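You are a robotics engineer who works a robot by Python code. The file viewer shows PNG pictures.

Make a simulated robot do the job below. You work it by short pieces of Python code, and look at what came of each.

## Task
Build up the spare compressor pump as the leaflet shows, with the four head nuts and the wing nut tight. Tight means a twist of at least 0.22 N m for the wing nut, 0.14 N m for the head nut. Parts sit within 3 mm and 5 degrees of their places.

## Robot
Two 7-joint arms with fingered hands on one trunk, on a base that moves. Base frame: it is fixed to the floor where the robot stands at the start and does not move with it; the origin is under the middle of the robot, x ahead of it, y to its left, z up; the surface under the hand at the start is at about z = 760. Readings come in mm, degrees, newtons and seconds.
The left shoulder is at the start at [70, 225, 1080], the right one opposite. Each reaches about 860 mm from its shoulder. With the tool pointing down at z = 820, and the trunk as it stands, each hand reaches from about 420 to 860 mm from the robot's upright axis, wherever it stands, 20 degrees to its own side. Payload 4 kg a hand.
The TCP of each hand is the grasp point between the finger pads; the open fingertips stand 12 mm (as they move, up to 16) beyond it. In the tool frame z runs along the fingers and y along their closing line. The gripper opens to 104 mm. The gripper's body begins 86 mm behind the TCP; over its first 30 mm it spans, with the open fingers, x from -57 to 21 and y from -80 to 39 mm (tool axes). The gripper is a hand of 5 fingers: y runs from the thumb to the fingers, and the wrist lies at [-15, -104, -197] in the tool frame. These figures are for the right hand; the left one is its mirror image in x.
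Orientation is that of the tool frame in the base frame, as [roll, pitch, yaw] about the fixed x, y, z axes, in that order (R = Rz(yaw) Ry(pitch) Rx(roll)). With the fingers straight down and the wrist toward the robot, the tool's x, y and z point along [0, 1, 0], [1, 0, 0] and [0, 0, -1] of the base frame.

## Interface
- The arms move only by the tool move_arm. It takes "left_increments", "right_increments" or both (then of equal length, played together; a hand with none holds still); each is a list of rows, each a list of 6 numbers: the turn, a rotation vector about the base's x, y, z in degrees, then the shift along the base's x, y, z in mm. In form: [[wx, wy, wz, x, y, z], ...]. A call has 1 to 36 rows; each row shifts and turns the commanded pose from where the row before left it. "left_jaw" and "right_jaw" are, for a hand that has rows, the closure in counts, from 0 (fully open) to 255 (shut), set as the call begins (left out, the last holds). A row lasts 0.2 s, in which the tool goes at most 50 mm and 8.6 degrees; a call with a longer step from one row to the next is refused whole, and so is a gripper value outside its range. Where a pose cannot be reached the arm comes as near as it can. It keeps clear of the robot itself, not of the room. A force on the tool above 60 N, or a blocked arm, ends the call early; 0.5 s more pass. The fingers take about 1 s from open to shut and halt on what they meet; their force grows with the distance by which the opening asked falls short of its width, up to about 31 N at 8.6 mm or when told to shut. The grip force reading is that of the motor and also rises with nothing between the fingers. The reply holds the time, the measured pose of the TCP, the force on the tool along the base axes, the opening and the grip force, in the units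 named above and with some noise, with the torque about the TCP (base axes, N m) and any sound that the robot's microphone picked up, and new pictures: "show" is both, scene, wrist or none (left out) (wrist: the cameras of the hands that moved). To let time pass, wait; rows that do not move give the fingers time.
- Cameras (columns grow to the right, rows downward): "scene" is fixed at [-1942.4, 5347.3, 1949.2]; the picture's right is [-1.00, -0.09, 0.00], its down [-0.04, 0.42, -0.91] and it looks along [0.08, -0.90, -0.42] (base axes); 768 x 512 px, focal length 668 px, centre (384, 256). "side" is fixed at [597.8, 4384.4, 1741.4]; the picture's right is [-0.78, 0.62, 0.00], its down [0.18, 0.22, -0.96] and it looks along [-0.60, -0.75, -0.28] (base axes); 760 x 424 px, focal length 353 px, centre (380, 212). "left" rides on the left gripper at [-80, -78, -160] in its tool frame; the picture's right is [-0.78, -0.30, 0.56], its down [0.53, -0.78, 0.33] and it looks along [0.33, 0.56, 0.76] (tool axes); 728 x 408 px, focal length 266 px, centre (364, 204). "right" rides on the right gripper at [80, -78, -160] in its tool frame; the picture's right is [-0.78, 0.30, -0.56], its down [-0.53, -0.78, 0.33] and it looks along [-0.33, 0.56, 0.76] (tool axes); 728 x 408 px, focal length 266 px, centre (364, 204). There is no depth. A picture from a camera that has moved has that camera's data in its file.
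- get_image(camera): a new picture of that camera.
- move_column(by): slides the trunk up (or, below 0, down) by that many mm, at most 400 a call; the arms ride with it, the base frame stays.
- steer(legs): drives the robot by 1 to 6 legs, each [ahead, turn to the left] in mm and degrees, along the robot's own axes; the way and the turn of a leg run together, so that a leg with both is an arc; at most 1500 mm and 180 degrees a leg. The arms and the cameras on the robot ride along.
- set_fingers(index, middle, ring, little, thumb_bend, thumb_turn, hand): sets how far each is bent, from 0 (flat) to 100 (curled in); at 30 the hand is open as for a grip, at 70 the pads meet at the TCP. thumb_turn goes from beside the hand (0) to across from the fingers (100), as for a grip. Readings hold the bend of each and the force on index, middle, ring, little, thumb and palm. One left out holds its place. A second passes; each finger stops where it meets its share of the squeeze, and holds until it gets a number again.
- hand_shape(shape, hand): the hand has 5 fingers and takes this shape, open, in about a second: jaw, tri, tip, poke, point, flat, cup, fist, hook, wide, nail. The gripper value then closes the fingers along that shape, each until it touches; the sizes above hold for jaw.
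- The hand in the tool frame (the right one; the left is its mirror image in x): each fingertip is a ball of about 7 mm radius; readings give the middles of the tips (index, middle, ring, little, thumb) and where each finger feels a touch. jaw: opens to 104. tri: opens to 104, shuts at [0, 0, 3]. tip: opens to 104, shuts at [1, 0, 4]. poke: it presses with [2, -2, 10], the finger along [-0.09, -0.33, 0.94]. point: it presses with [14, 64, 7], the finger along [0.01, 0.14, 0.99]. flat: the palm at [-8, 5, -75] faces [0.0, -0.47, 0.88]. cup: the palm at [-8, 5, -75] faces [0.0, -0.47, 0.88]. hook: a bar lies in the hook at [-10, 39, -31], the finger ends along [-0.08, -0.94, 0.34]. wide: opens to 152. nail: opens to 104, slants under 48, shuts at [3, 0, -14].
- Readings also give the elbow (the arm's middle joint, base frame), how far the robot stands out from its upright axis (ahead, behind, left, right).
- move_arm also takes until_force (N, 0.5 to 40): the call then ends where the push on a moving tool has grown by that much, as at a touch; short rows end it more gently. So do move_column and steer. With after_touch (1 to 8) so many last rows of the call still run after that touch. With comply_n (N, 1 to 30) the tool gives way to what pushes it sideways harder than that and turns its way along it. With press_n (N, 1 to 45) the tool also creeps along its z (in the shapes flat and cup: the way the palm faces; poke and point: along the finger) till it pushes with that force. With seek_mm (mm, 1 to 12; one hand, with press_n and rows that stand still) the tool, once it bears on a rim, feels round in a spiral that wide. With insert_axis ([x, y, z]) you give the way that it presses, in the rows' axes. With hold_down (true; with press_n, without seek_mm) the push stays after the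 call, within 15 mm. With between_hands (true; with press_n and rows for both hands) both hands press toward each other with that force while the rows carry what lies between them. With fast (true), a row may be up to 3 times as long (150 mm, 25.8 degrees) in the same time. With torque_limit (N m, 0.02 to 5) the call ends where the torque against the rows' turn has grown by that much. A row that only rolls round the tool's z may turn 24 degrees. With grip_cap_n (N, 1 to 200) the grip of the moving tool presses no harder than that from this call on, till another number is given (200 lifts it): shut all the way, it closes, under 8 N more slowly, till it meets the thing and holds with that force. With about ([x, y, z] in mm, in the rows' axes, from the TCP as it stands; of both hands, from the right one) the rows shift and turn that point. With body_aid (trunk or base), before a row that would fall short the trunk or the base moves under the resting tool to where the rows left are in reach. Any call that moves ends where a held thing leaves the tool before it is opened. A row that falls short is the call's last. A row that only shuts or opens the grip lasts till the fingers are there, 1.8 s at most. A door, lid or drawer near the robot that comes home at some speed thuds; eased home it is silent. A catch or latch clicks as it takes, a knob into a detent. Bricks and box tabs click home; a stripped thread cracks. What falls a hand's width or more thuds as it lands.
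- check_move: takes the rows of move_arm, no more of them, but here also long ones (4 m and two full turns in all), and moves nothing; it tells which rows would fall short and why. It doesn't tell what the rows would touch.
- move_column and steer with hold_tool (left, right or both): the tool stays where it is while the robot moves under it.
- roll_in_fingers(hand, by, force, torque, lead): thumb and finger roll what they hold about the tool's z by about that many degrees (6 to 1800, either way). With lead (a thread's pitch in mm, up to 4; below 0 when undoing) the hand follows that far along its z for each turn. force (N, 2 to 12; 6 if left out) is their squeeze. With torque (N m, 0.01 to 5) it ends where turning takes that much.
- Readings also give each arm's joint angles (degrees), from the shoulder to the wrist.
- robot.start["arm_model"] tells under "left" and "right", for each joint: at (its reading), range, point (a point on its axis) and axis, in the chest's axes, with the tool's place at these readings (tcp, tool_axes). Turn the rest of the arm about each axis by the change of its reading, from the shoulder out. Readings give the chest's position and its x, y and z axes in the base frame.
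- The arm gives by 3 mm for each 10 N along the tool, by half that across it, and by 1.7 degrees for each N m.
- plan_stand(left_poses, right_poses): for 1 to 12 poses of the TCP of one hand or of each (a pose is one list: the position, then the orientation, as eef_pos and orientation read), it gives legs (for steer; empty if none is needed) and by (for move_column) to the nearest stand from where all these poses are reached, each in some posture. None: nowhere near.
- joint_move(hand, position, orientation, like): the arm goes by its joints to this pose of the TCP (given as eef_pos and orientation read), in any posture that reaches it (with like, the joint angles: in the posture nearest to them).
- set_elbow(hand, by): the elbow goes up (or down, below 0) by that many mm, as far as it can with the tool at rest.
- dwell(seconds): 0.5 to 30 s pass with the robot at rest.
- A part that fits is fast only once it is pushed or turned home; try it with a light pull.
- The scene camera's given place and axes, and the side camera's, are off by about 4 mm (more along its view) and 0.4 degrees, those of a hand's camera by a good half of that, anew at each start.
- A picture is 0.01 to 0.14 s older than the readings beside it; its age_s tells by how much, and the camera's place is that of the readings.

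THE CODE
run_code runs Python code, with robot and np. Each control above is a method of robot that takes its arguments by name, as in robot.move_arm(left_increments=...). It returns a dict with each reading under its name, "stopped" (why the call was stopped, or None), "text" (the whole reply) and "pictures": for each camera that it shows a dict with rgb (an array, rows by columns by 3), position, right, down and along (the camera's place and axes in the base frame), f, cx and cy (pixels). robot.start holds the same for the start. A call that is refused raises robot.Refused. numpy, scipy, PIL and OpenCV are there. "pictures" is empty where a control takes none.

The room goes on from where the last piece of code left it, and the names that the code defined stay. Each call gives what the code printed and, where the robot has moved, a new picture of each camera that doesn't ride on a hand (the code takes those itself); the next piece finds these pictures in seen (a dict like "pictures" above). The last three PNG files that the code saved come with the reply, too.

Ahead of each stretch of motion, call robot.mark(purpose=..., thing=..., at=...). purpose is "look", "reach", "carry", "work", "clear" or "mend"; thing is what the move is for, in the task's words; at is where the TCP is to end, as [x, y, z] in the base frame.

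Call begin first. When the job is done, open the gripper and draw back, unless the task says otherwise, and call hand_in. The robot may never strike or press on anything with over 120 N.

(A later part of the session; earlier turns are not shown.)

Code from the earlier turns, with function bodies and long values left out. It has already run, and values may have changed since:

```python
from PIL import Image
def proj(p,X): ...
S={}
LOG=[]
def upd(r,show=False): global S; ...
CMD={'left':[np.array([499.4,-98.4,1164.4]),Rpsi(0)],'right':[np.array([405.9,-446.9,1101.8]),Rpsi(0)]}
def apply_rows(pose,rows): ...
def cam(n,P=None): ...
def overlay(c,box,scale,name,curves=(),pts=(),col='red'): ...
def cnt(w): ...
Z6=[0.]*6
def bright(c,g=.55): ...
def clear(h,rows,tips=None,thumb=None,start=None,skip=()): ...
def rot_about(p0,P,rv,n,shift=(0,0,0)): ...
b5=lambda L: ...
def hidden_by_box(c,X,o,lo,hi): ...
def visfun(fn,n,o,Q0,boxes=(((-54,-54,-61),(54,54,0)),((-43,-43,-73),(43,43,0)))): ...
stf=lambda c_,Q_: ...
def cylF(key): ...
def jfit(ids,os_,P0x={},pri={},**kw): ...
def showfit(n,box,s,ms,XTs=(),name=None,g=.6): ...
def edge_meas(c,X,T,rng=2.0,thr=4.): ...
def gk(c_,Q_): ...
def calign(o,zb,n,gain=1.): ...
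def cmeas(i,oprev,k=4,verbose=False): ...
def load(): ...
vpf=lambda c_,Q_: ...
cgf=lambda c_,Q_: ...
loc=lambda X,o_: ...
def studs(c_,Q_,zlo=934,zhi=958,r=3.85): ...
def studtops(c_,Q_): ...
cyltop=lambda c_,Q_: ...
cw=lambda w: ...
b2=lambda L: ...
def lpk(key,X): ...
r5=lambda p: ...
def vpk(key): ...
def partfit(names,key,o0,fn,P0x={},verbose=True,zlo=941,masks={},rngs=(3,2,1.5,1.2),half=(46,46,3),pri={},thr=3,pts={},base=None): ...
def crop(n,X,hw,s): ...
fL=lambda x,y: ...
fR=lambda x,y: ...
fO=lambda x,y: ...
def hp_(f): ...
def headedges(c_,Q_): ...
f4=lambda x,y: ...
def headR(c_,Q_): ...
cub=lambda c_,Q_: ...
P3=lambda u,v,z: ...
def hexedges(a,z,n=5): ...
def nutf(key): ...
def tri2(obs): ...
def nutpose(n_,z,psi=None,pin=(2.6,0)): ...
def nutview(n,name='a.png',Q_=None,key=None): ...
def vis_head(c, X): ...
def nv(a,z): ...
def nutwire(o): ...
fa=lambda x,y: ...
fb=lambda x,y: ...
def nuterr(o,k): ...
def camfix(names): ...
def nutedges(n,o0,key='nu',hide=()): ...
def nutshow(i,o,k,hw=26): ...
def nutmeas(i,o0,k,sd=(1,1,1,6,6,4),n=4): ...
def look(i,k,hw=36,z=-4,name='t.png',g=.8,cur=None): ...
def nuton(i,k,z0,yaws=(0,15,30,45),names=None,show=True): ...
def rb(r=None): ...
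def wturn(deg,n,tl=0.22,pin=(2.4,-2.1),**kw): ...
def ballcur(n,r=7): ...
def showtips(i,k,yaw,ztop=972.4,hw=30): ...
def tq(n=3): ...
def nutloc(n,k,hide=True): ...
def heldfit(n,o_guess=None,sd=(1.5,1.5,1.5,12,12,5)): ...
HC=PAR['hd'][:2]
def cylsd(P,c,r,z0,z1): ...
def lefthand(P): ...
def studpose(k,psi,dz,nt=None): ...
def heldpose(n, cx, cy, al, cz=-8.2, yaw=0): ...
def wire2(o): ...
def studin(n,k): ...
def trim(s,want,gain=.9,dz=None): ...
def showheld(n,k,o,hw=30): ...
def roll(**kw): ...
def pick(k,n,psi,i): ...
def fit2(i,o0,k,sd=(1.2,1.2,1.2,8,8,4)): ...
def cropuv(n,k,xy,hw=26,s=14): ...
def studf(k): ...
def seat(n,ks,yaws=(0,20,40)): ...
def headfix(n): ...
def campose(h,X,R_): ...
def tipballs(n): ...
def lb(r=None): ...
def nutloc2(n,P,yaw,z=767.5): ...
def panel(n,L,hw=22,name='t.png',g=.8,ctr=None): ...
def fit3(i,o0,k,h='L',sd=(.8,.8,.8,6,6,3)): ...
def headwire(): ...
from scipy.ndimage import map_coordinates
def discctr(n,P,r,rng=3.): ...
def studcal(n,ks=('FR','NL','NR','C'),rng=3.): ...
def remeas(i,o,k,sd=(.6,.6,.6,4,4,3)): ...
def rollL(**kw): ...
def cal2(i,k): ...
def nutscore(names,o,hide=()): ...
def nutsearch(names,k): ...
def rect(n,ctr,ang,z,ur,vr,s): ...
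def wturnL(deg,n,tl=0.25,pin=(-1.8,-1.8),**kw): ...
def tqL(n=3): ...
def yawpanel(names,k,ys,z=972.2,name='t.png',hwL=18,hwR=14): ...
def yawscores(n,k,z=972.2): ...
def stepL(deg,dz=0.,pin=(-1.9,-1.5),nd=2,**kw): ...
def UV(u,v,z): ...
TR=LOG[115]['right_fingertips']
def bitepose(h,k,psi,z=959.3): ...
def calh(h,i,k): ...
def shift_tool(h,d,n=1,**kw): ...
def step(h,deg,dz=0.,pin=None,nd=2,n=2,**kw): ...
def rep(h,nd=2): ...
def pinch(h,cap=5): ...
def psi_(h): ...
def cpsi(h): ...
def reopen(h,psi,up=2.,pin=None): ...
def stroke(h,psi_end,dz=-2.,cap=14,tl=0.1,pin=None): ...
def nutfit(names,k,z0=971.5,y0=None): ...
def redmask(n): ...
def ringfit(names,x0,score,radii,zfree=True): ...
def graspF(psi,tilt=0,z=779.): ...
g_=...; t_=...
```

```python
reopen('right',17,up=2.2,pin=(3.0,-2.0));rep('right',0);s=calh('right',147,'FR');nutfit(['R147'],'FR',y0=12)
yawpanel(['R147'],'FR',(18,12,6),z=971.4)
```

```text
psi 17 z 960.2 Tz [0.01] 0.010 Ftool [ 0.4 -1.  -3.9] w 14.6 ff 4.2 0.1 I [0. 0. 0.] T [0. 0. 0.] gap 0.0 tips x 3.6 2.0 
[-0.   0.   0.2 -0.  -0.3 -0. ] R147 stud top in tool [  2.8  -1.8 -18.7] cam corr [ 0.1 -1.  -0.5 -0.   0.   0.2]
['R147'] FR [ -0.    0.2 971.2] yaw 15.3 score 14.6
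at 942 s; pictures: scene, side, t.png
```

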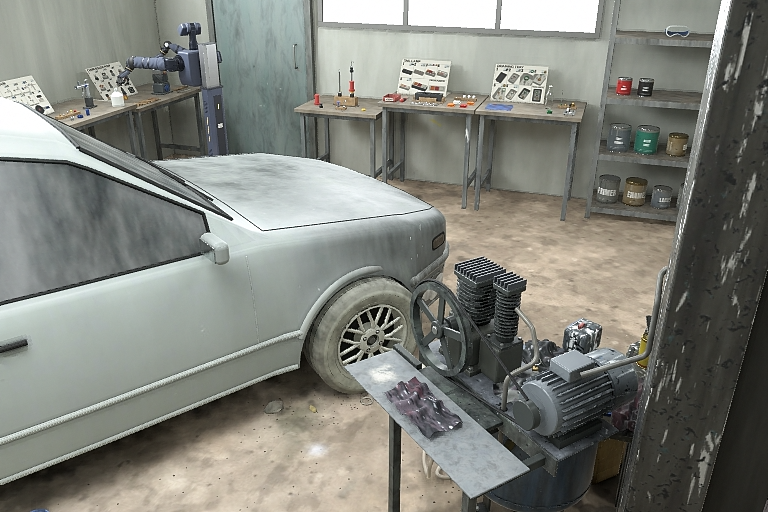

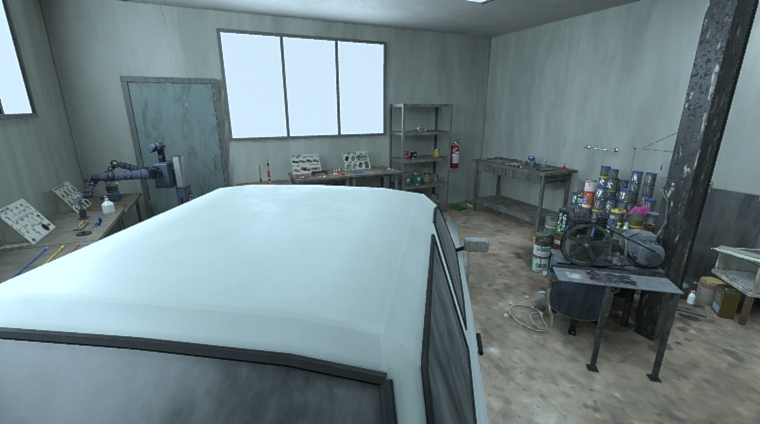

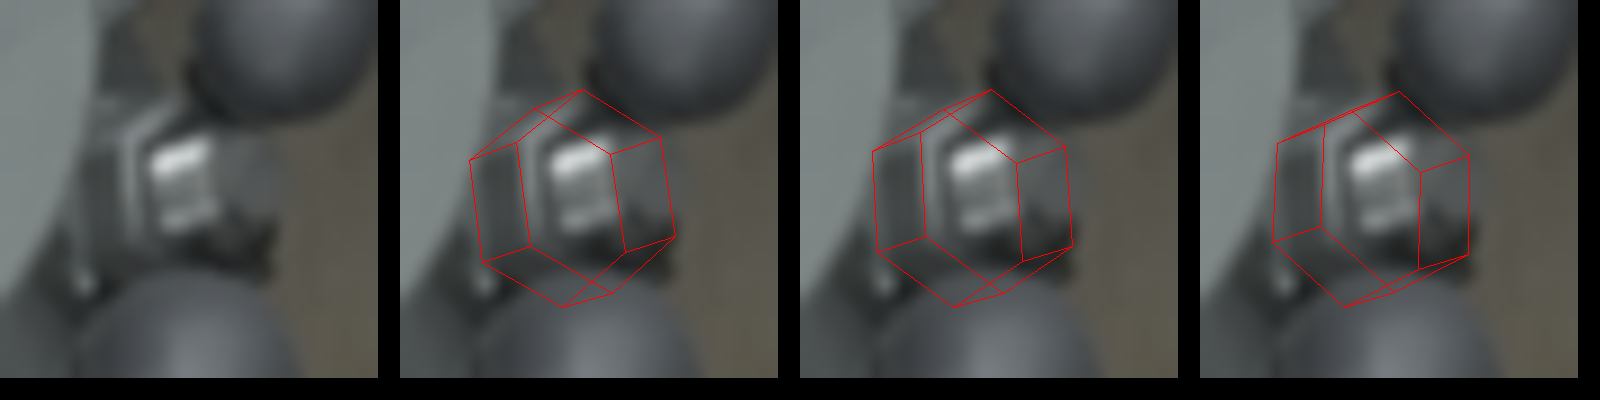

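```python
rb();upd(robot.dwell(seconds=0.5));rb();print(S['right_mean force'],S['right_bend'])
for l in LOG[-12:]: print(l['time'],l['right_eef_pos'][2],l['right_fingertips'][0],l['right_fingertips'][4],l.get('right_touch'))
```

```text
t 942.3 pos [572.3, -451.1, 960.2] yaw [179.8, 0.0, 107.3] F [-1.1, 0.1, 3.9] T [0.04, -0.02, 0.01] w 14.6 gf 0.0 [4.2, 0.0, 0.1, 0.0, 0.1, 0.1] 
   tips [3.6, 10.5, -15.6] [2.0, -15.9, -15.3] touch [[5.1, 4.6, -10.7], None, None, None, None] None
t 942.8 pos [573.0, -451.5, 958.1] yaw [179.9, 0.0, 107.3] F [-0.1, -0.5, -0.3] T [0.01, -0.02, 0.01] w 15.3 gf 0.0 [0.1, 0.0, 0.0, 0.1, 0.0, 0.0] 
   tips [2.7, 14.7, -14.0] [2.0, -15.9, -15.3] touch None None
[0.02, 0.2, 0.01] [73.0, 96.0, 98.0, 99.0, 50.0, 100.0]
936.0 962.4 [4.2, 9.8, -14.6] [1.5, -11.8, -15.2] [[-0.4, 4.5, -8.2], None, None, None, [-0.2, -7.8, -8.6]]
936.6 961.8 [4.2, 9.8, -14.6] [1.5, -11.8, -15.2] [[0.2, 5.1, -8.1], None, None, None, [0.6, -8.0, -8.4]]
937.1 961.9 [4.2, 9.8, -14.6] [1.5, -11.8, -15.2] [[-0.2, 5.7, -7.8], None, None, None, [0.0, -7.8, -8.0]]
937.6 961.9 [4.2, 9.8, -14.6] [1.5, -11.8, -15.2] [[0.2, 5.3, -8.1], None, None, None, [0.1, -8.2, -8.2]]
938.3 961.9 [4.2, 9.8, -14.6] [1.5, -11.8, -15.2] [[0.5, 5.5, -8.1], None, None, None, [0.9, -7.7, -8.2]]
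938.8 961.9 [4.2, 9.8, -14.6] [1.5, -11.8, -15.2] [[0.0, 4.2, -7.6], None, None, None, [1.1, -8.1, -8.0]]
939.3 961.9 [4.2, 9.8, -14.6] [1.5, -11.8, -15.2] [[0.3, 5.0, -8.5], None, None, None, [0.4, -7.6, -8.2]]
940.1 962.5 [4.2, 7.8, -14.7] [1.5, -11.8, -15.2] [[3.4, 2.3, -9.9], None, None, None, [4.9, -7.6, -7.6]]
940.6 962.7 [5.0, 7.2, -15.1] [1.8, -12.0, -14.8] [[5.0, 2.7, -10.8], None, None, None, [4.5, -8.1, -8.3]]
941.1 962.7 [5.0, 7.2, -15.1] [1.8, -12.0, -14.8] [[3.9, 3.0, -11.0], None, None, None, [5.4, -7.9, -7.5]]
942.3 960.2 [3.6, 10.5, -15.6] [2.0, -15.9, -15.3] [[5.1, 4.6, -10.7], None, None, None, None]
942.8 958.1 [2.7, 14.7, -14.0] [2.0, -15.9, -15.3] None
at 943 s; pictures: scene, side
```

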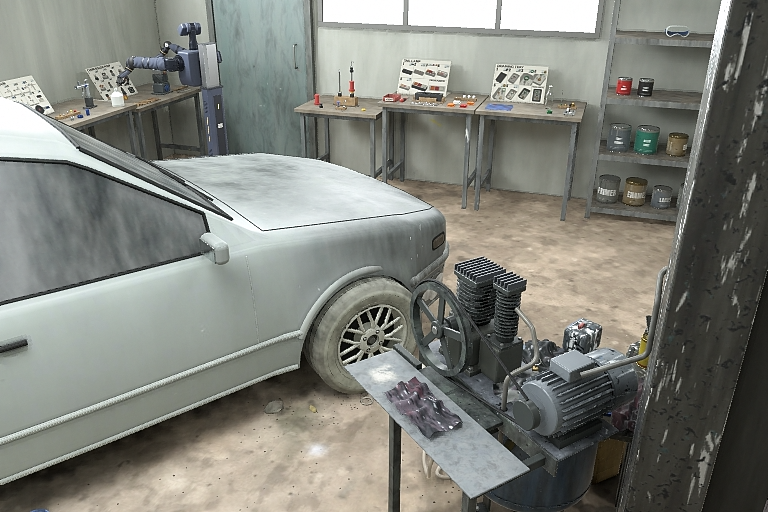

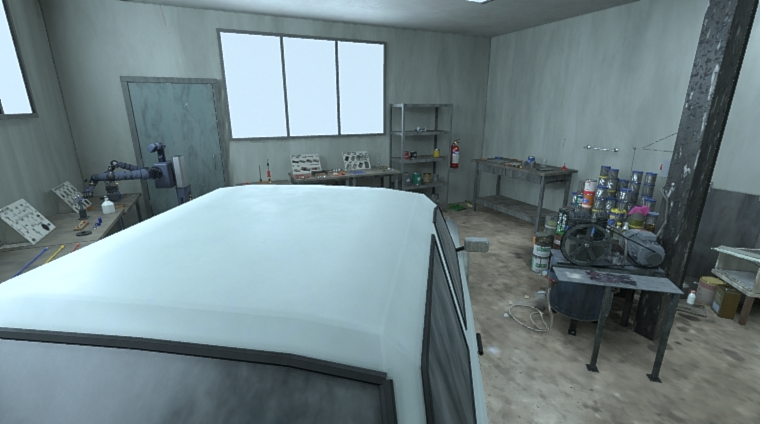

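```python
s=calh('right',148,'FR')
d=s-[2.6,-1.8,-20.]
if np.abs(d).max()>0.8: shift_tool('right',d*.8,right_jaw=cnt(12))
t_,g_=pinch('right')
if g_>12: t_,g_=step('right',1,dz=-1.2,nd=0,grip_cap_n=18)
if g_>12: t_,g_=step('right',2,dz=-1.0,nd=1,grip_cap_n=28)
for k in range(3):
    if g_<12 or t_>0.175: break
    t_,g_=step('right',4 if t_<.1 else 2.5,nd=2 if t_<.1 else 3)
```

```text
[ 0.1  0.1  0.1  0.  -0.3 -0.2] R148 stud top in tool [  2.9  -1.7 -21.7] cam corr [-0.9 -1.  -0.8 -0.  -0.   0.2]
  >> right_touch: [-, -, -, -, [1.5, -6.9, -11.5]] | right joints allow a turn about the tool's z of: [130.0, -40.0]
  >> left_mean force: [-0.13, 0.0, 0.08] | right_mean force: [0.12, 0.46, 0.06] | right_touch: [[-0.1, 5.6, -8.0], -, -, -, [1.6, -8.1, -8.5]] | right joints allow a turn about the tool's z of: [130.0, -40.0]
psi 17 z 958.8 Tz [-0.01] -0.010 Ftool [ 0.4  0.3 -0.1] w 8.1 ff 3.9 3.8 I [-0.1  5.6 -8. ] T [ 1.6 -8.1 -8.5] gap 13.8 tips x 3.8 1.2 
psi 16 z 959.2 Tz [0.02] 0.020 Ftool [-0.3  0.1 -2.7] w 6.4 ff 15.4 16.2 I [ 0.2  4.5 -7.2] T [ 0.2 -8.3 -8.7] gap 12.8 tips x 2.6 1.2 
psi 14 z 959.5 Tz [0.06, 0.05] 0.055 Ftool [-0.   0.  -4.1] w 5.6 ff 24.4 25.5 I [ 0.5  5.  -7.2] T [ 0.4 -8.  -8.2] gap 13.1 tips x 2.6 1.2 
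psi 10 z 959.6 Tz [0.01, 0.01, 0.03] 0.017 Ftool [-0.3  1.8 -3.9] w 5.5 ff 25.5 24.6 I [-0.   4.7 -6.9] T [-0.8 -8.4 -8. ] gap 13.2 tips x 2.6 1.2 
psi 6 z 958.6 Tz [0.11, 0.09, 0.13] 0.110 Ftool [ 0.1 -0.1 -3.8] w 5.5 ff 24.1 26.0 I [ 0.7  4.5 -6.8] T [ 2.3 -8.3 -8.1] gap 12.9 tips x 2.6 1.6 
psi 4 z 958.6 Tz [0.16, 0.12, 0.13, 0.15] 0.140 Ftool [-0.8 -0.3 -3.9] w 5.5 ff 24.6 26.5 I [ 0.8  4.8 -6.9] T [ 3.  -8.3 -7.8] gap 13.3 tips x 2.6 1.6
at 953 s; pictures: scene, side
```

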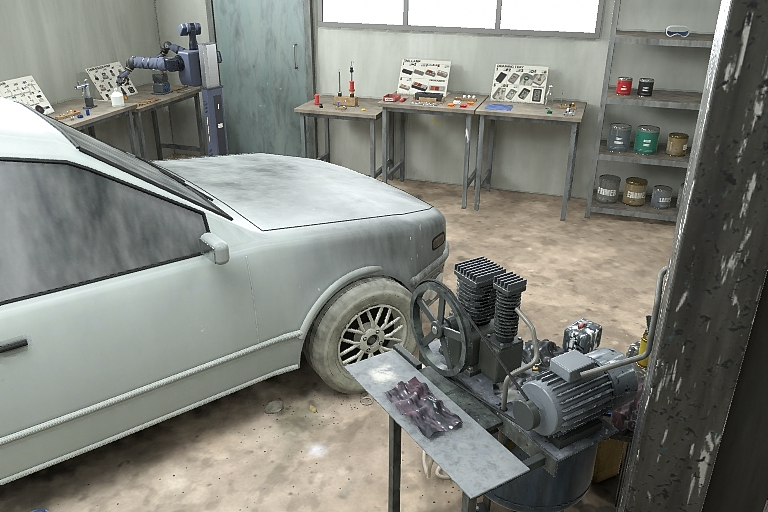

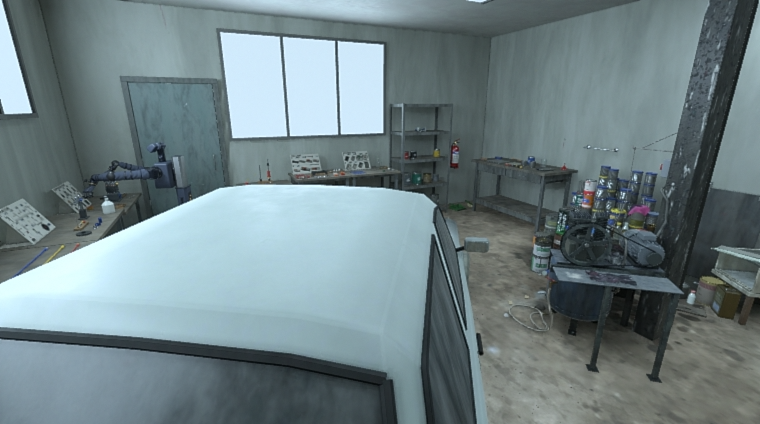

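```python
for k in range(4):
    t_,g_=step('right',2,nd=3,dz=-.4,grip_cap_n=31)
    if g_<12 or t_>0.185: break
```

```text
psi 2 z 958.7 Tz [0.09, 0.14, 0.13, 0.15] 0.128 Ftool [-0.7 -0.5 -4.1] w 4.9 ff 26.8 28.4 I [ 1.   5.  -6.8] T [ 3.6 -7.7 -8.1] gap 13.0 tips x 3.3 1.6 
psi -0 z 959.5 Tz [0.14, 0.12, 0.13, 0.15] 0.135 Ftool [-2.4  0.5 -5.5] w 4.9 ff 27.7 28.4 I [ 0.8  5.1 -7. ] T [ 3.7 -8.1 -8. ] gap 13.4 tips x 3.3 1.6 
psi -2 z 959.5 Tz [0.18, 0.15, 0.13, 0.12] 0.145 Ftool [-0.8  0.  -5.9] w 4.9 ff 27.4 28.7 I [ 0.9  5.1 -6.9] T [ 3.8 -8.  -8.4] gap 13.4 tips x 3.3 1.6 
psi -4 z 959.4 Tz [0.13, 0.15, 0.16, 0.15] 0.148 Ftool [-0.9 -3.  -6.7] w 4.9 ff 26.9 30.5 I [ 0.6  4.8 -6.6] T [ 3.8 -7.6 -7.9] gap 12.7 tips x 3.3 1.6
at 961 s; pictures: scene, side
```

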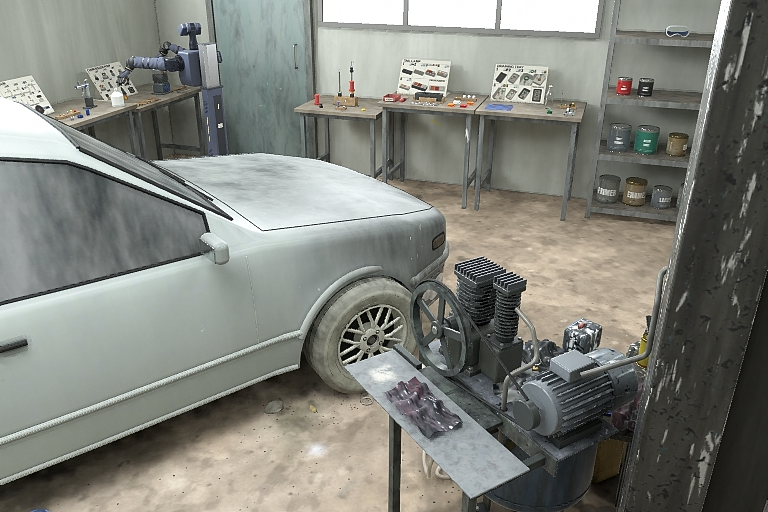

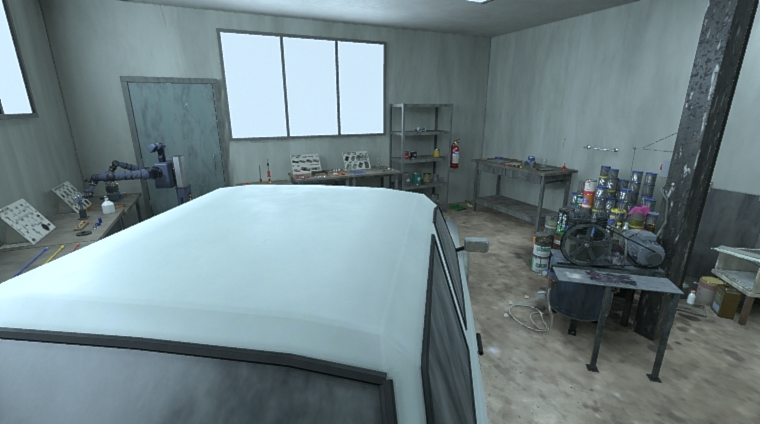

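```python
s=calh('right',149,'FR');nutfit(['R149'],'FR',y0=8)
yawpanel(['R148','R149'],'FR',(14,8,2),z=971.4)
c=cam('R149');overlay(bright(c,.8),(280,180,440,330),7,'a.png',headwire())
```

```text
[-0.1 -0.1  0.3 -0.1 -0.3  0.2] R149 stud top in tool [  3.4  -2.5 -19.6] cam corr [ 0.2 -0.2 -0.4 -0.   0.1  0.1]
['R149'] FR [  0.6   0.3 971.2] yaw 8.0 score 12.1
at 961 s; pictures: t.png, a.png
```

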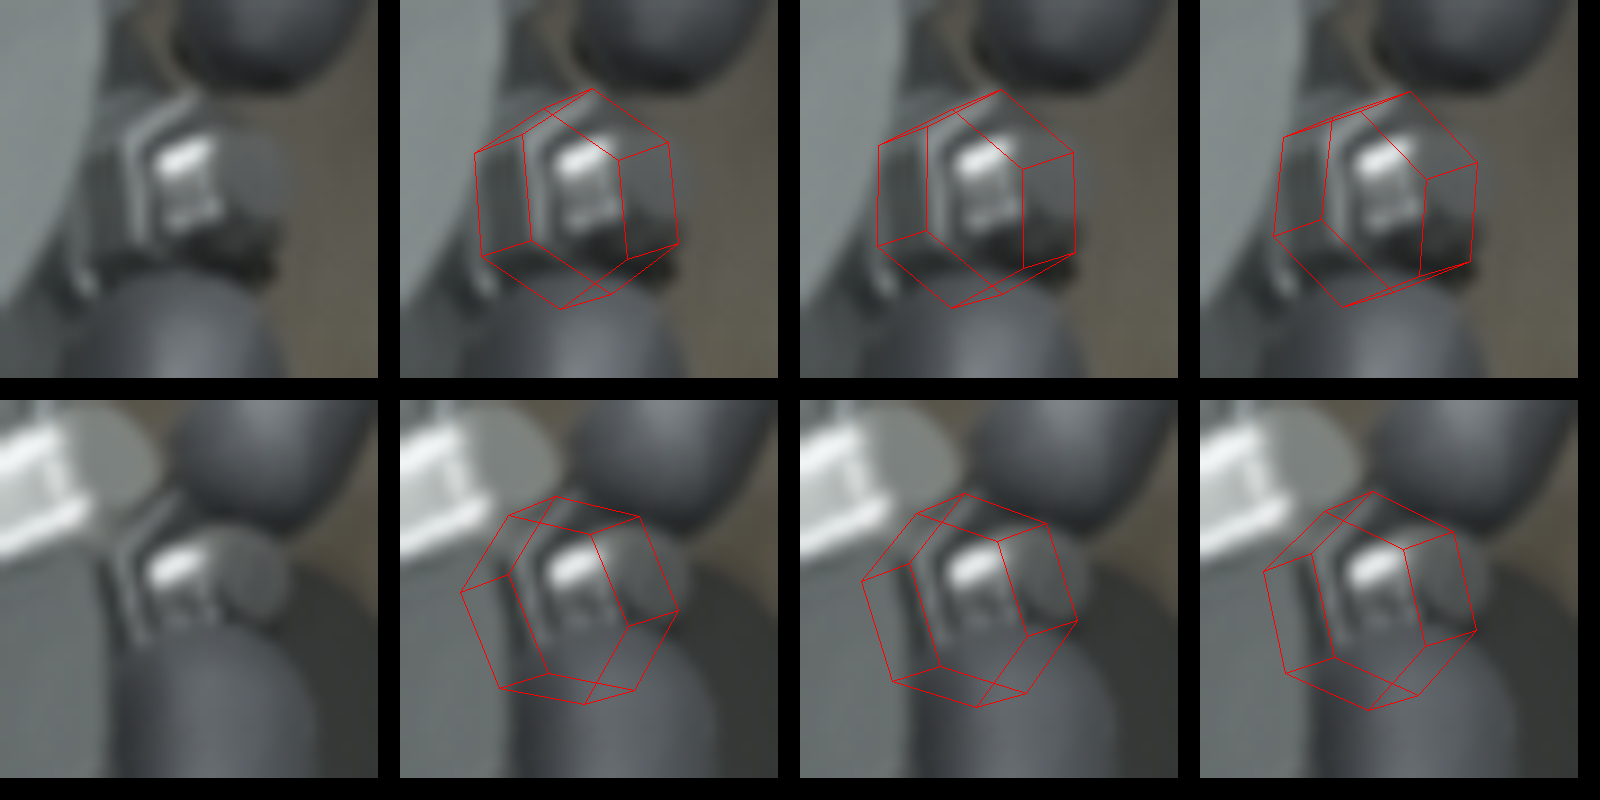

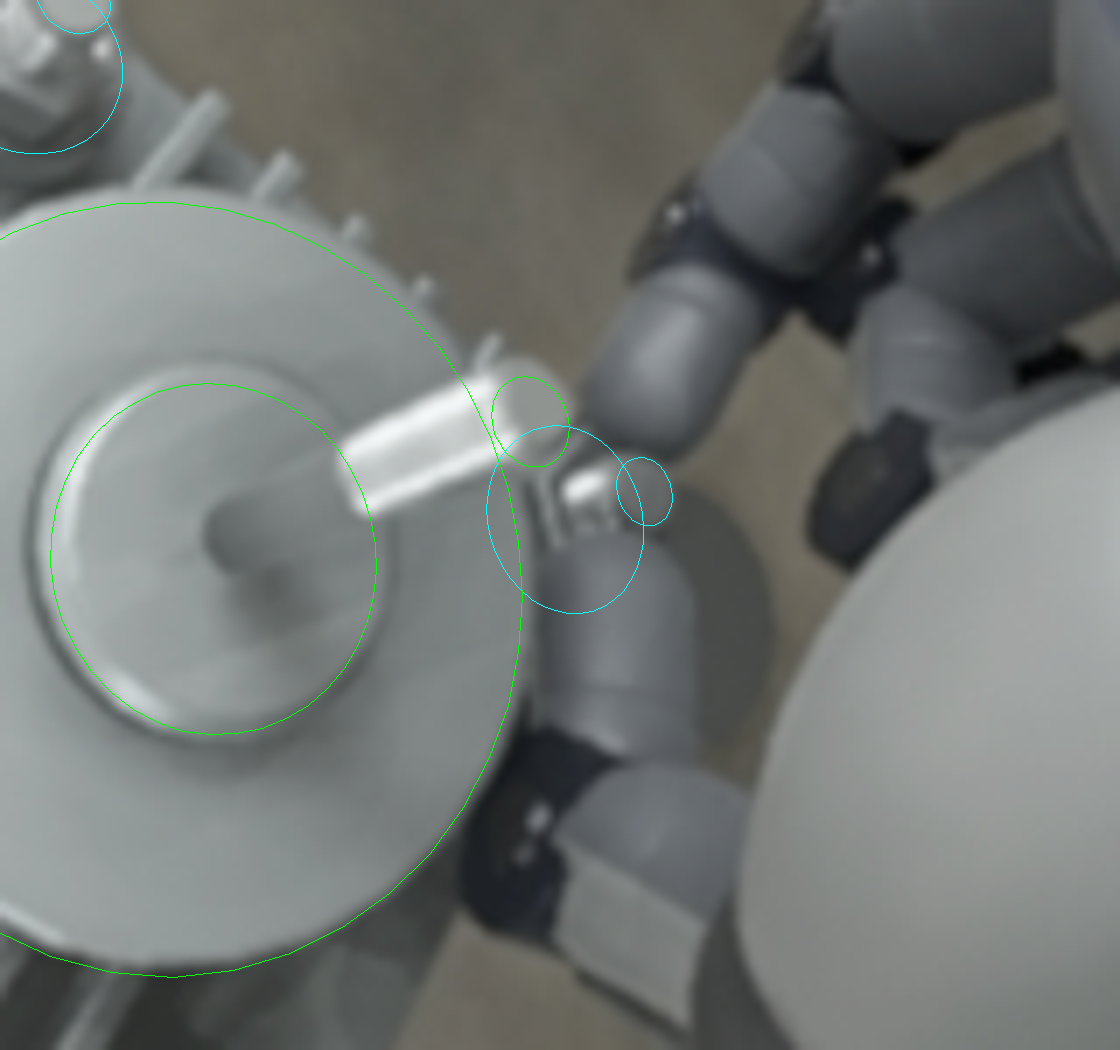

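```python
t_,g_=step('right',2.2,nd=4,pin=(3.0,-2.2))
if g_>12 and t_<0.185: t_,g_=step('right',2.0,nd=4,pin=(3.0,-2.2))
s=calh('right',150,'FR');nutfit(['R150'],'FR',y0=4)
yawpanel(['R150'],'FR',(8,3,-2),z=971.4)
```

```text
psi -6 z 959.5 Tz [0.17, 0.18, 0.13, 0.16, 0.14] 0.156 Ftool [-2.5 -1.7 -6.9] w 4.9 ff 27.7 30.9 I [ 0.8  4.9 -6.8] T [ 4.6 -8.  -8. ] gap 13.4 tips x 3.3 1.6 
psi -8 z 959.5 Tz [0.14, 0.16, 0.17, 0.14, 0.16] 0.154 Ftool [-2.3 -1.9 -5.3] w 4.9 ff 27.4 30.6 I [ 0.9  4.9 -6.5] T [ 4.5 -7.9 -7.6] gap 13.3 tips x 3.3 1.6 
[-0.2  0.   0.5 -0.3 -0.1  0.3] R150 stud top in tool [  3.4  -2.6 -19.7] cam corr [ 0.9 -1.4 -0.2 -0.   0.1  0.2]
['R150'] FR [ -0.    0.  971.9] yaw -5.7 score 7.8
at 966 s; pictures: scene, side, t.png
```

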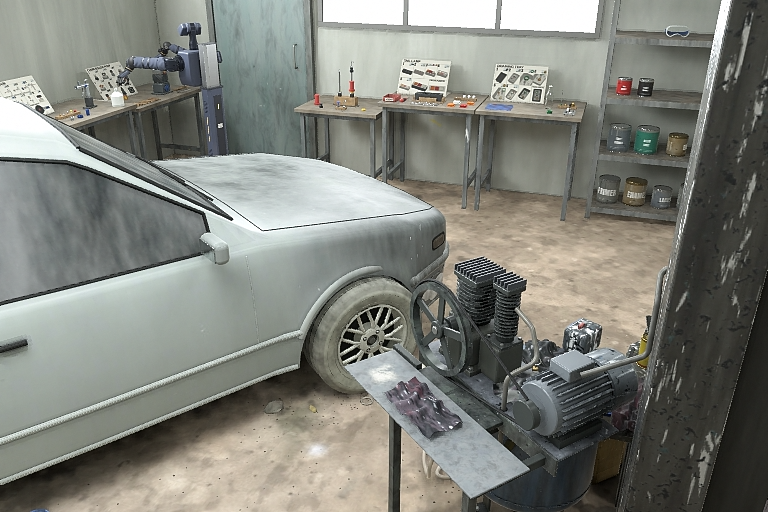

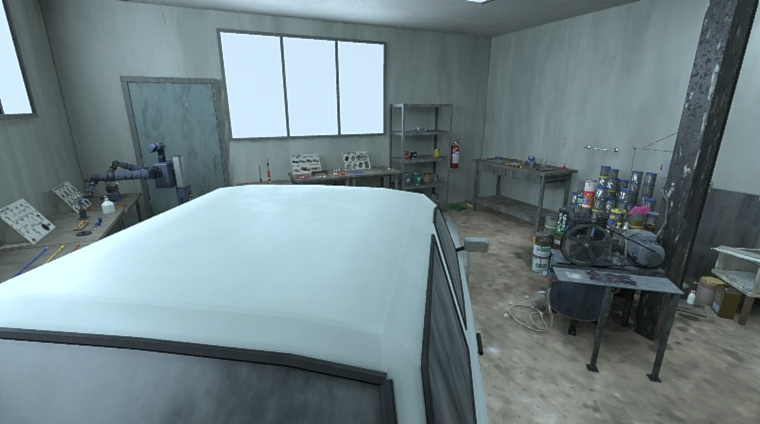

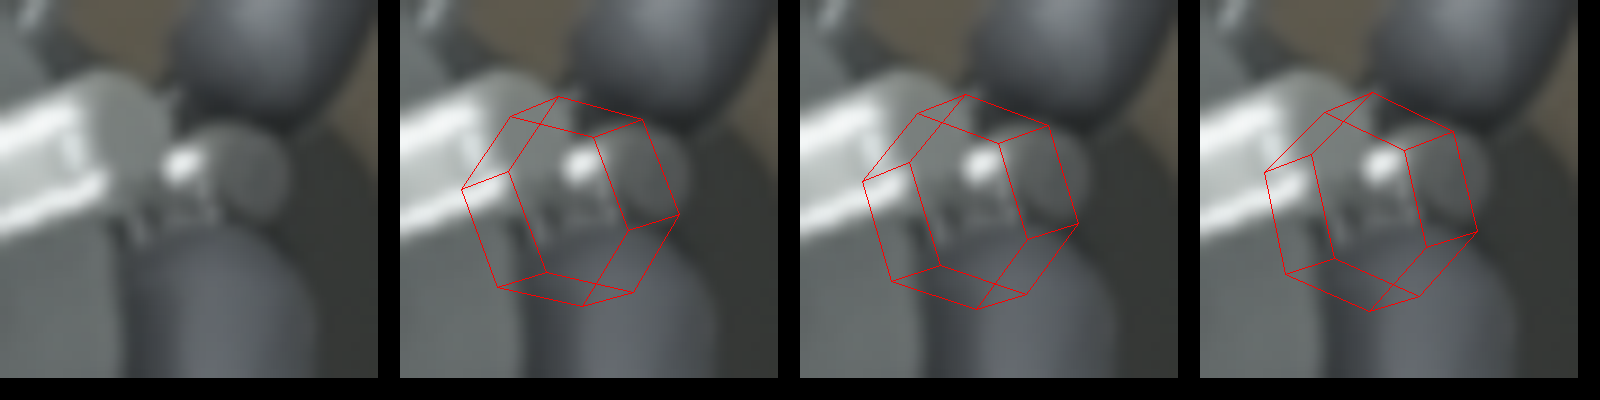

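```python
names=['L131','L133','R129','R142','R131','L129','R143']
def prof(n,z,u0,u1):
    c=cam(n);vs=np.arange(-26,26,.25);us=np.linspace(u0,u1,12)
    P=np.array([[UV(u,v,z) for v in vs] for u in us]);U=proj(c,P);g=c['rgb'].astype(float).mean(2)
    return vs,map_coordinates(g,[U[...,1]-.5,U[...,0]-.5],order=1).mean(0)
W_=Image.new('RGB',(1500,1300))
for j,n in enumerate(['L131','L133','L129','R129','R142','R131']):
    for a_,z in enumerate((966,968,970)):
        I=rect(n,HC,-13.6,z,(-46,-26),(-26,26),12).rotate(90,expand=True).resize((500,192));W_.paste(I,(500*a_,210*j))
W_.save('t.png')
from scipy.signal import find_peaks
for z in(966,967,968,969,970):
    print(z)
    for n in ['L131','L129','R129','R142']:
        vs,p=prof(n,z,-39,-33);i,_=find_peaks(p,prominence=12);print('  ',n,np.round(vs[i],1))
```

```text
966
   L131 [-17.  -8.   1.  10.  19.]
   L129 [-24.8 -15.8  -6.8   2.2  11.2  20. ]
   R129 [-17.   -8.2   0.8   9.8  18.5]
   R142 [-16.8  -7.8   1.    9.5  18.5]
967
   L131 [-17.2  -8.2   0.5   9.5  18.5]
   L129 [-23.2 -15.5  -6.5   2.2  11.2  20. ]
   R129 [-17.8  -9.    0.    9.   17.5  24.8]
   R142 [-16.8  -7.8   0.8   9.5  18.2]
968
   L131 [-17.8  -8.8   0.    9.   18. ]
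   L129 [-23.  -15.2  -6.2   2.5  11.2  20. ]
   R129 [-18.5  -9.8  -1.    8.   16.5  23.8]
   R142 [-16.8  -8.    0.8   9.2  18. ]
969
   L131 [-18.   -9.   -0.2   8.5  17.2]
   L129 [-22.8 -15.   -6.2   2.5  11.2  19.8]
   R129 [-19.5 -10.8  -2.    6.8  15.5  22.5]
   R142 [-16.8  -8.    0.8   9.   17.8]
970
   L131 [-18.5  -9.5  -0.8   8.   16.8]
   L129 [-22.5 -14.8  -6.    2.5  11.2  19.8]
   R129 [-20.2 -11.5  -2.8   6.   14.5  21.2]
   R142 [-16.5  -8.    0.5   9.   17.5]
at 966 s; pictures: t.png
```

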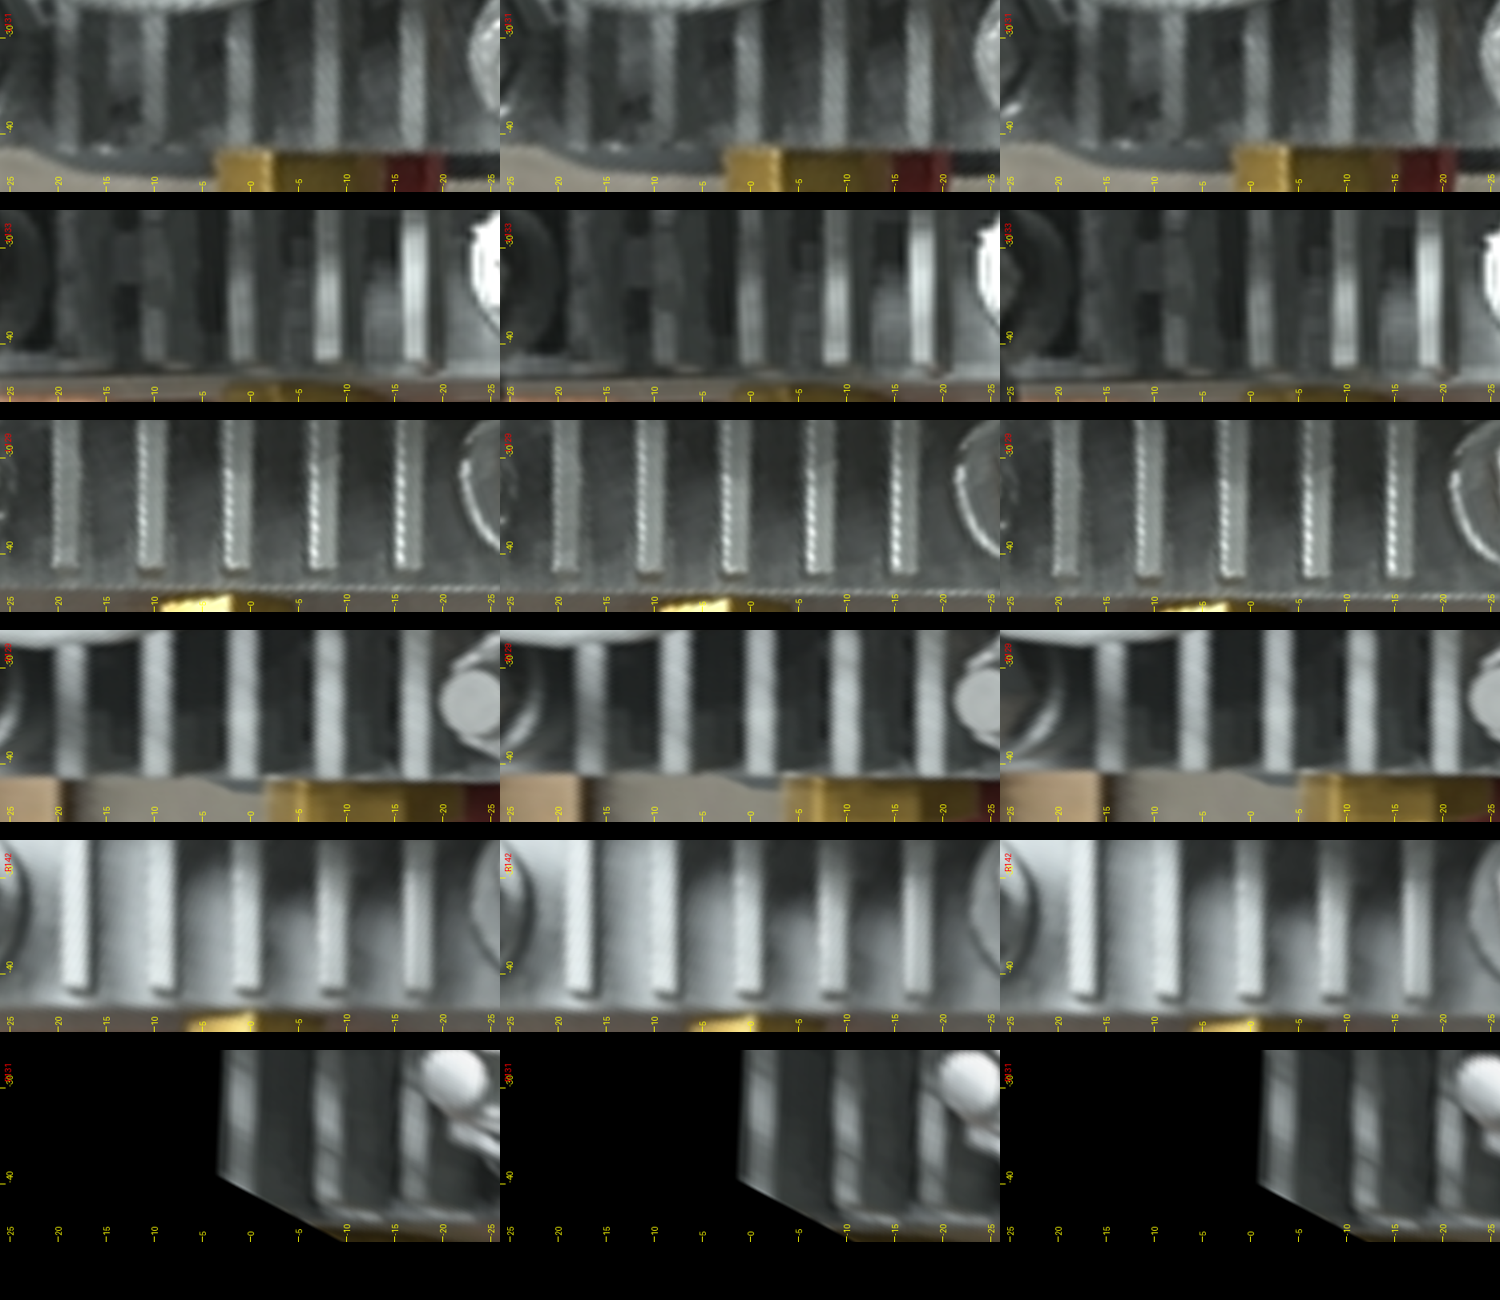

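```python
p,R_=CMD['right'];P=p+R_@[3.4,-2.5,0];print(np.round(p,1),cpsi('right'))
rows=rot_about(p,P,[0,0,58],6)+[]
st=apply_rows(CMD['right'],rows);rows+=rot_about(st[0],P,[0,0,20],10)
print(robot.check_move(right_increments=rows)['text'].split('\n')[0])
for psi in(55,60,65):
    b=bitepose('right','FR',psi);print(psi,end=' ');clear('right',[Z6],tips=TR,start=b,skip=('studs','cyl','head','lefthand'))
```

```text
[ 569.2 -453.9  955.9] -8.700000000000001
right hand would fall short: row 14, 15, 16 (row 14: the arm is stretched; short by 2.0 mm and 3.0 degrees; no clear posture reaches the last pose from here; it does with the base 100.0 mm ahead and 0.0 to the left; it does with the tool turned by [-11.0, -28.0, 0.0] degrees about the base axes; with body_aid the robot looks for a place from which the rows are in reach)
55 right {'cstud': (24, 0, [0, 22, -80]), 'disc': (6, 0, [4, 19, -22])}
60 right {'cstud': (22, 0, [0, 22, -80]), 'disc': (4, 0, [4, 19, -22])}
65 right {'cstud': (20, 0, [0, 22, -80]), 'disc': (2, 0, [4, 19, -22])}
at 966 s; pictures: scene, side
```

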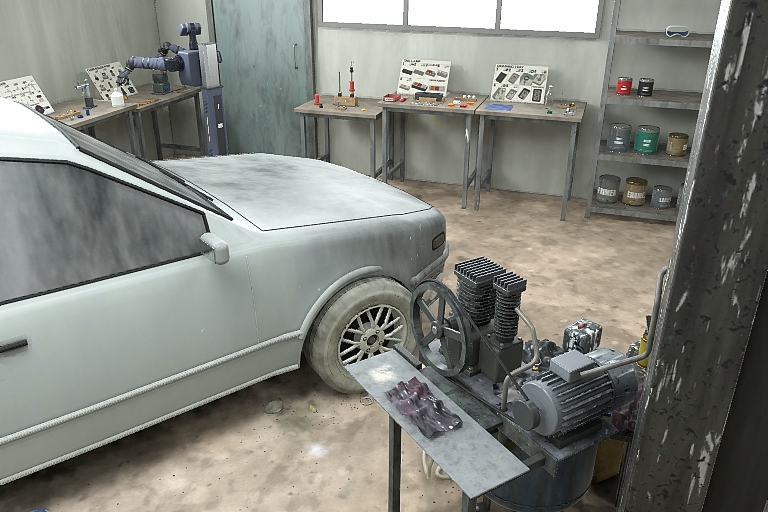

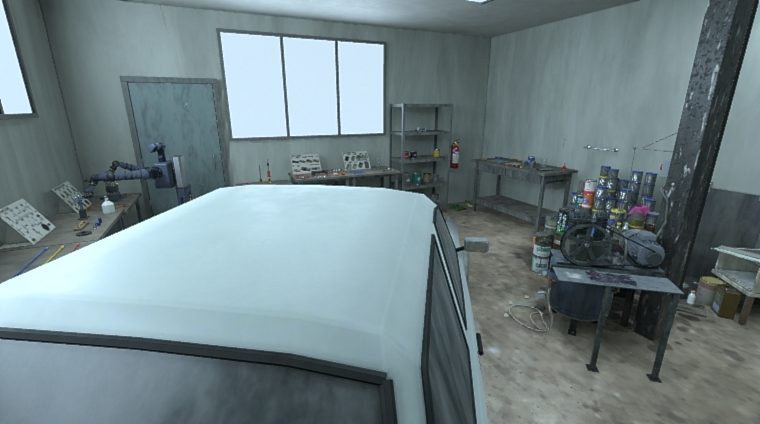

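```python
def reopen(h,psi,up=2.,pin=None,shift=(0,0,0)):
    pin=pin or ((-2.5,-1.6) if h=='left' else (2.3,-1.6))
    p,R_=CMD[h];P=p+R_@[pin[0],pin[1],0];d=psi-cpsi(h)
    rows=[[0,0,0,0,0,up*.5],[0,0,0,0,0,up*.5],Z6]+rot_about(p,P,[0,0,d],max(2,int(np.ceil(abs(d)/10))),shift=shift)
    r=upd(robot.move_arm(**{h+'_increments':rows,h+'_jaw':cnt(14.5)}));CMD[h]=apply_rows(CMD[h],rows)
reopen('right',58,up=3.4,pin=(2.8,-1.8));rep('right',0);s=calh('right',151,'FR');nutfit(['R151'],'FR',y0=63)
yawpanel(['R151'],'FR',(69,64,59),z=971.4)
```

```text
psi 58 z 958.9 Tz [-0.03] -0.030 Ftool [-0.2 -0.3 -0.4] w 15.2 ff 0.0 0.0 I [0. 0. 0.] T [0. 0. 0.] gap 0.0 tips x 2.8 2.0 
[ 0.  -1.5  0.3 -0.  -3.5  3. ] R151 stud top in tool [  2.8  -2.1 -20.4] cam corr [ 0.8  1.1 -0.3 -0.   0.1 -0. ]
['R151'] FR [  0.4  -0.2 972.1] yaw 54.1 score 10.7
at 969 s; pictures: scene, side, t.png
```

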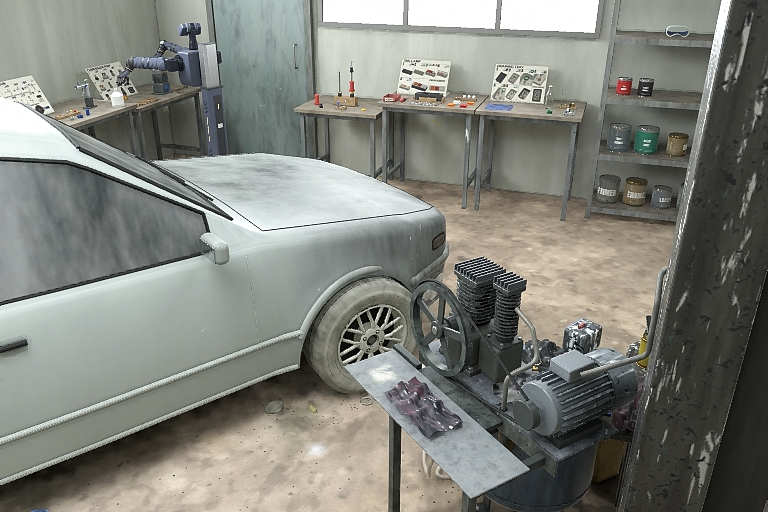

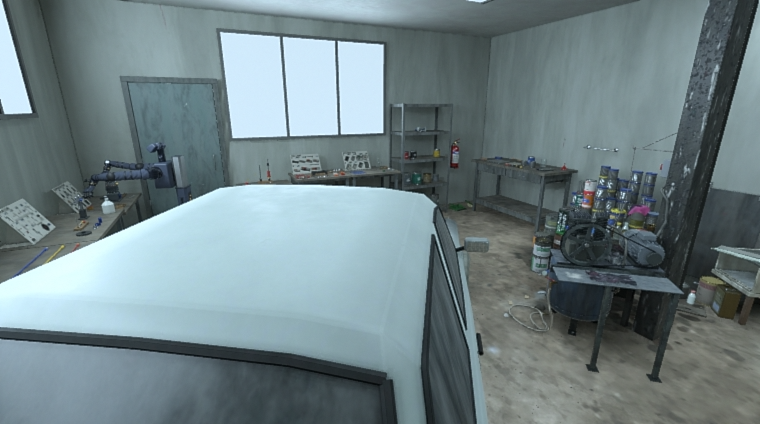

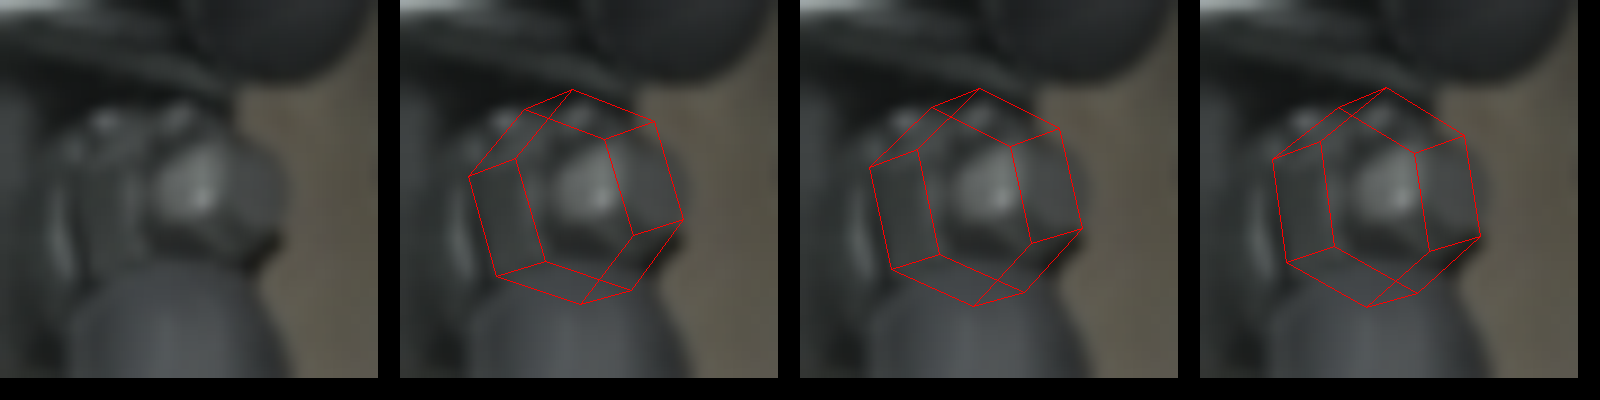

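```python
shift_tool('right',[0.5,-0.2,0],right_jaw=cnt(12))
t_,g_=pinch('right')
if g_>12: t_,g_=step('right',0.5,dz=-1.2,nd=0,grip_cap_n=18)
if g_>12: t_,g_=step('right',1.5,dz=-1.2,nd=1,grip_cap_n=31)
for k in range(5):
    if g_<12 or t_>0.185: break
    t_,g_=step('right',3,nd=2 if t_<.1 else 3,dz=-.2)
```

```text
>> right_touch: [[0.5, 6.3, -10.7], -, -, -, [1.0, -7.2, -10.5]] | right joints allow a turn about the tool's z of: [170.0, 0.0]
  >> left_mean force: [0.1, 0.07, -0.08] | right_mean force: [0.05, -0.7, 1.42] | right_touch: [[1.0, 6.6, -8.9], -, -, -, [0.7, -7.5, -9.8]] | right joints allow a turn about the tool's z of: [170.0, 0.0]
psi 58 z 959.5 Tz [0.0] 0.000 Ftool [-0.4 -0.6 -1.4] w 10.0 ff 3.7 3.9 I [ 1.   6.6 -8.9] T [ 0.7 -7.5 -9.8] gap 14.1 tips x 3.4 2.0 
psi 57 z 959.4 Tz [-0.05] -0.050 Ftool [-4.9 -2.7 -5.4] w 9.4 ff 12.8 15.0 I [ 1.7  6.5 -9. ] T [ 0.7 -6.9 -8.9] gap 13.4 tips x 3.9 3.5 
psi 56 z 959.6 Tz [0.04, 0.05] 0.045 Ftool [-1.1 -1.3 -5.5] w 8.7 ff 23.9 26.1 I [-0.5  5.1 -8.8] T [-0.8 -8.3 -9. ] gap 13.4 tips x 4.6 2.0 
psi 53 z 959.6 Tz [0.1, 0.1, 0.07] 0.090 Ftool [-1.7 -1.7 -5.2] w 8.4 ff 27.2 29.8 I [-0.5  6.1 -8. ] T [ 0.1 -8.1 -9.5] gap 14.2 tips x 4.6 1.4 
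psi 51 z 959.6 Tz [0.16, 0.16, 0.14] 0.153 Ftool [-0.6 -0.3 -5.7] w 8.4 ff 28.2 29.9 I [ 0.3  6.1 -8.1] T [ 1.8 -8.  -9.4] gap 14.2 tips x 4.6 1.4 
psi 47 z 959.6 Tz [0.15, 0.19, 0.15, 0.18] 0.167 Ftool [-3.1 -1.3 -7.1] w 8.5 ff 27.8 31.3 I [ 0.2  6.3 -8. ] T [ 1.9 -8.2 -9.1] gap 14.6 tips x 4.6 1.4 
psi 44 z 959.8 Tz [0.19, 0.2, 0.21, 0.16] 0.190 Ftool [-2.5 -1.2 -7.4] w 9.0 ff 27.9 31.5 I [ 0.   5.9 -7.8] T [ 1.8 -8.3 -9. ] gap 14.3 tips x 4.6 1.9
at 981 s; pictures: scene, side
```

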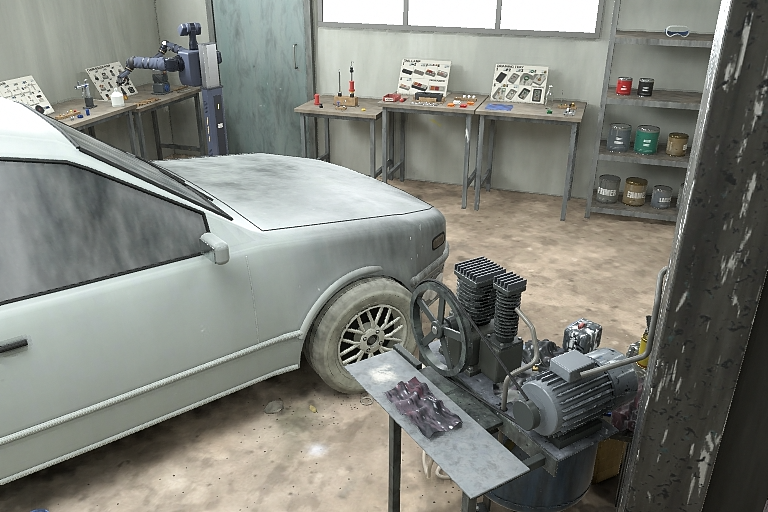

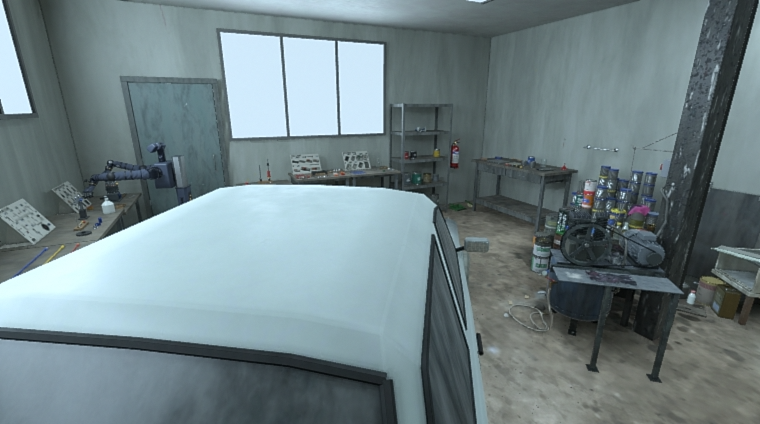

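```python
for k in range(2):
    t0=t_;t_,g_=step('right',3.5,nd=3,dz=-.2)
    if g_<12 or t_>0.205 or t_<t0-.02: break
s=calh('right',152,'FR');nutfit(['R152'],'FR',y0=55)
yawpanel(['R152'],'FR',(62,56,50),z=971.4)
```

```text
psi 41 z 959.8 Tz [0.19, 0.19, 0.2, 0.2] 0.195 Ftool [-2.8 -0.9 -6.8] w 9.3 ff 28.1 31.5 I [ 0.1  5.9 -8. ] T [ 1.9 -7.8 -8.9] gap 13.8 tips x 4.6 1.9 
psi 38 z 959.8 Tz [0.21, 0.23, 0.24, 0.2] 0.220 Ftool [-1.  -0.4 -7.4] w 9.3 ff 29.0 31.5 I [ 0.2  6.  -8.4] T [ 2.2 -8.4 -8.9] gap 14.6 tips x 4.6 1.9 
[-0.1 -0.   0.3 -0.1 -0.2  0.1] R152 stud top in tool [  1.4  -2.2 -19.9] cam corr [ 0.6  0.2 -0.8 -0.1  0.1  0.1]
['R152'] FR [ -0.    0.6 971.3] yaw 44.5 score 9.3
at 985 s; pictures: scene, side, t.png
```

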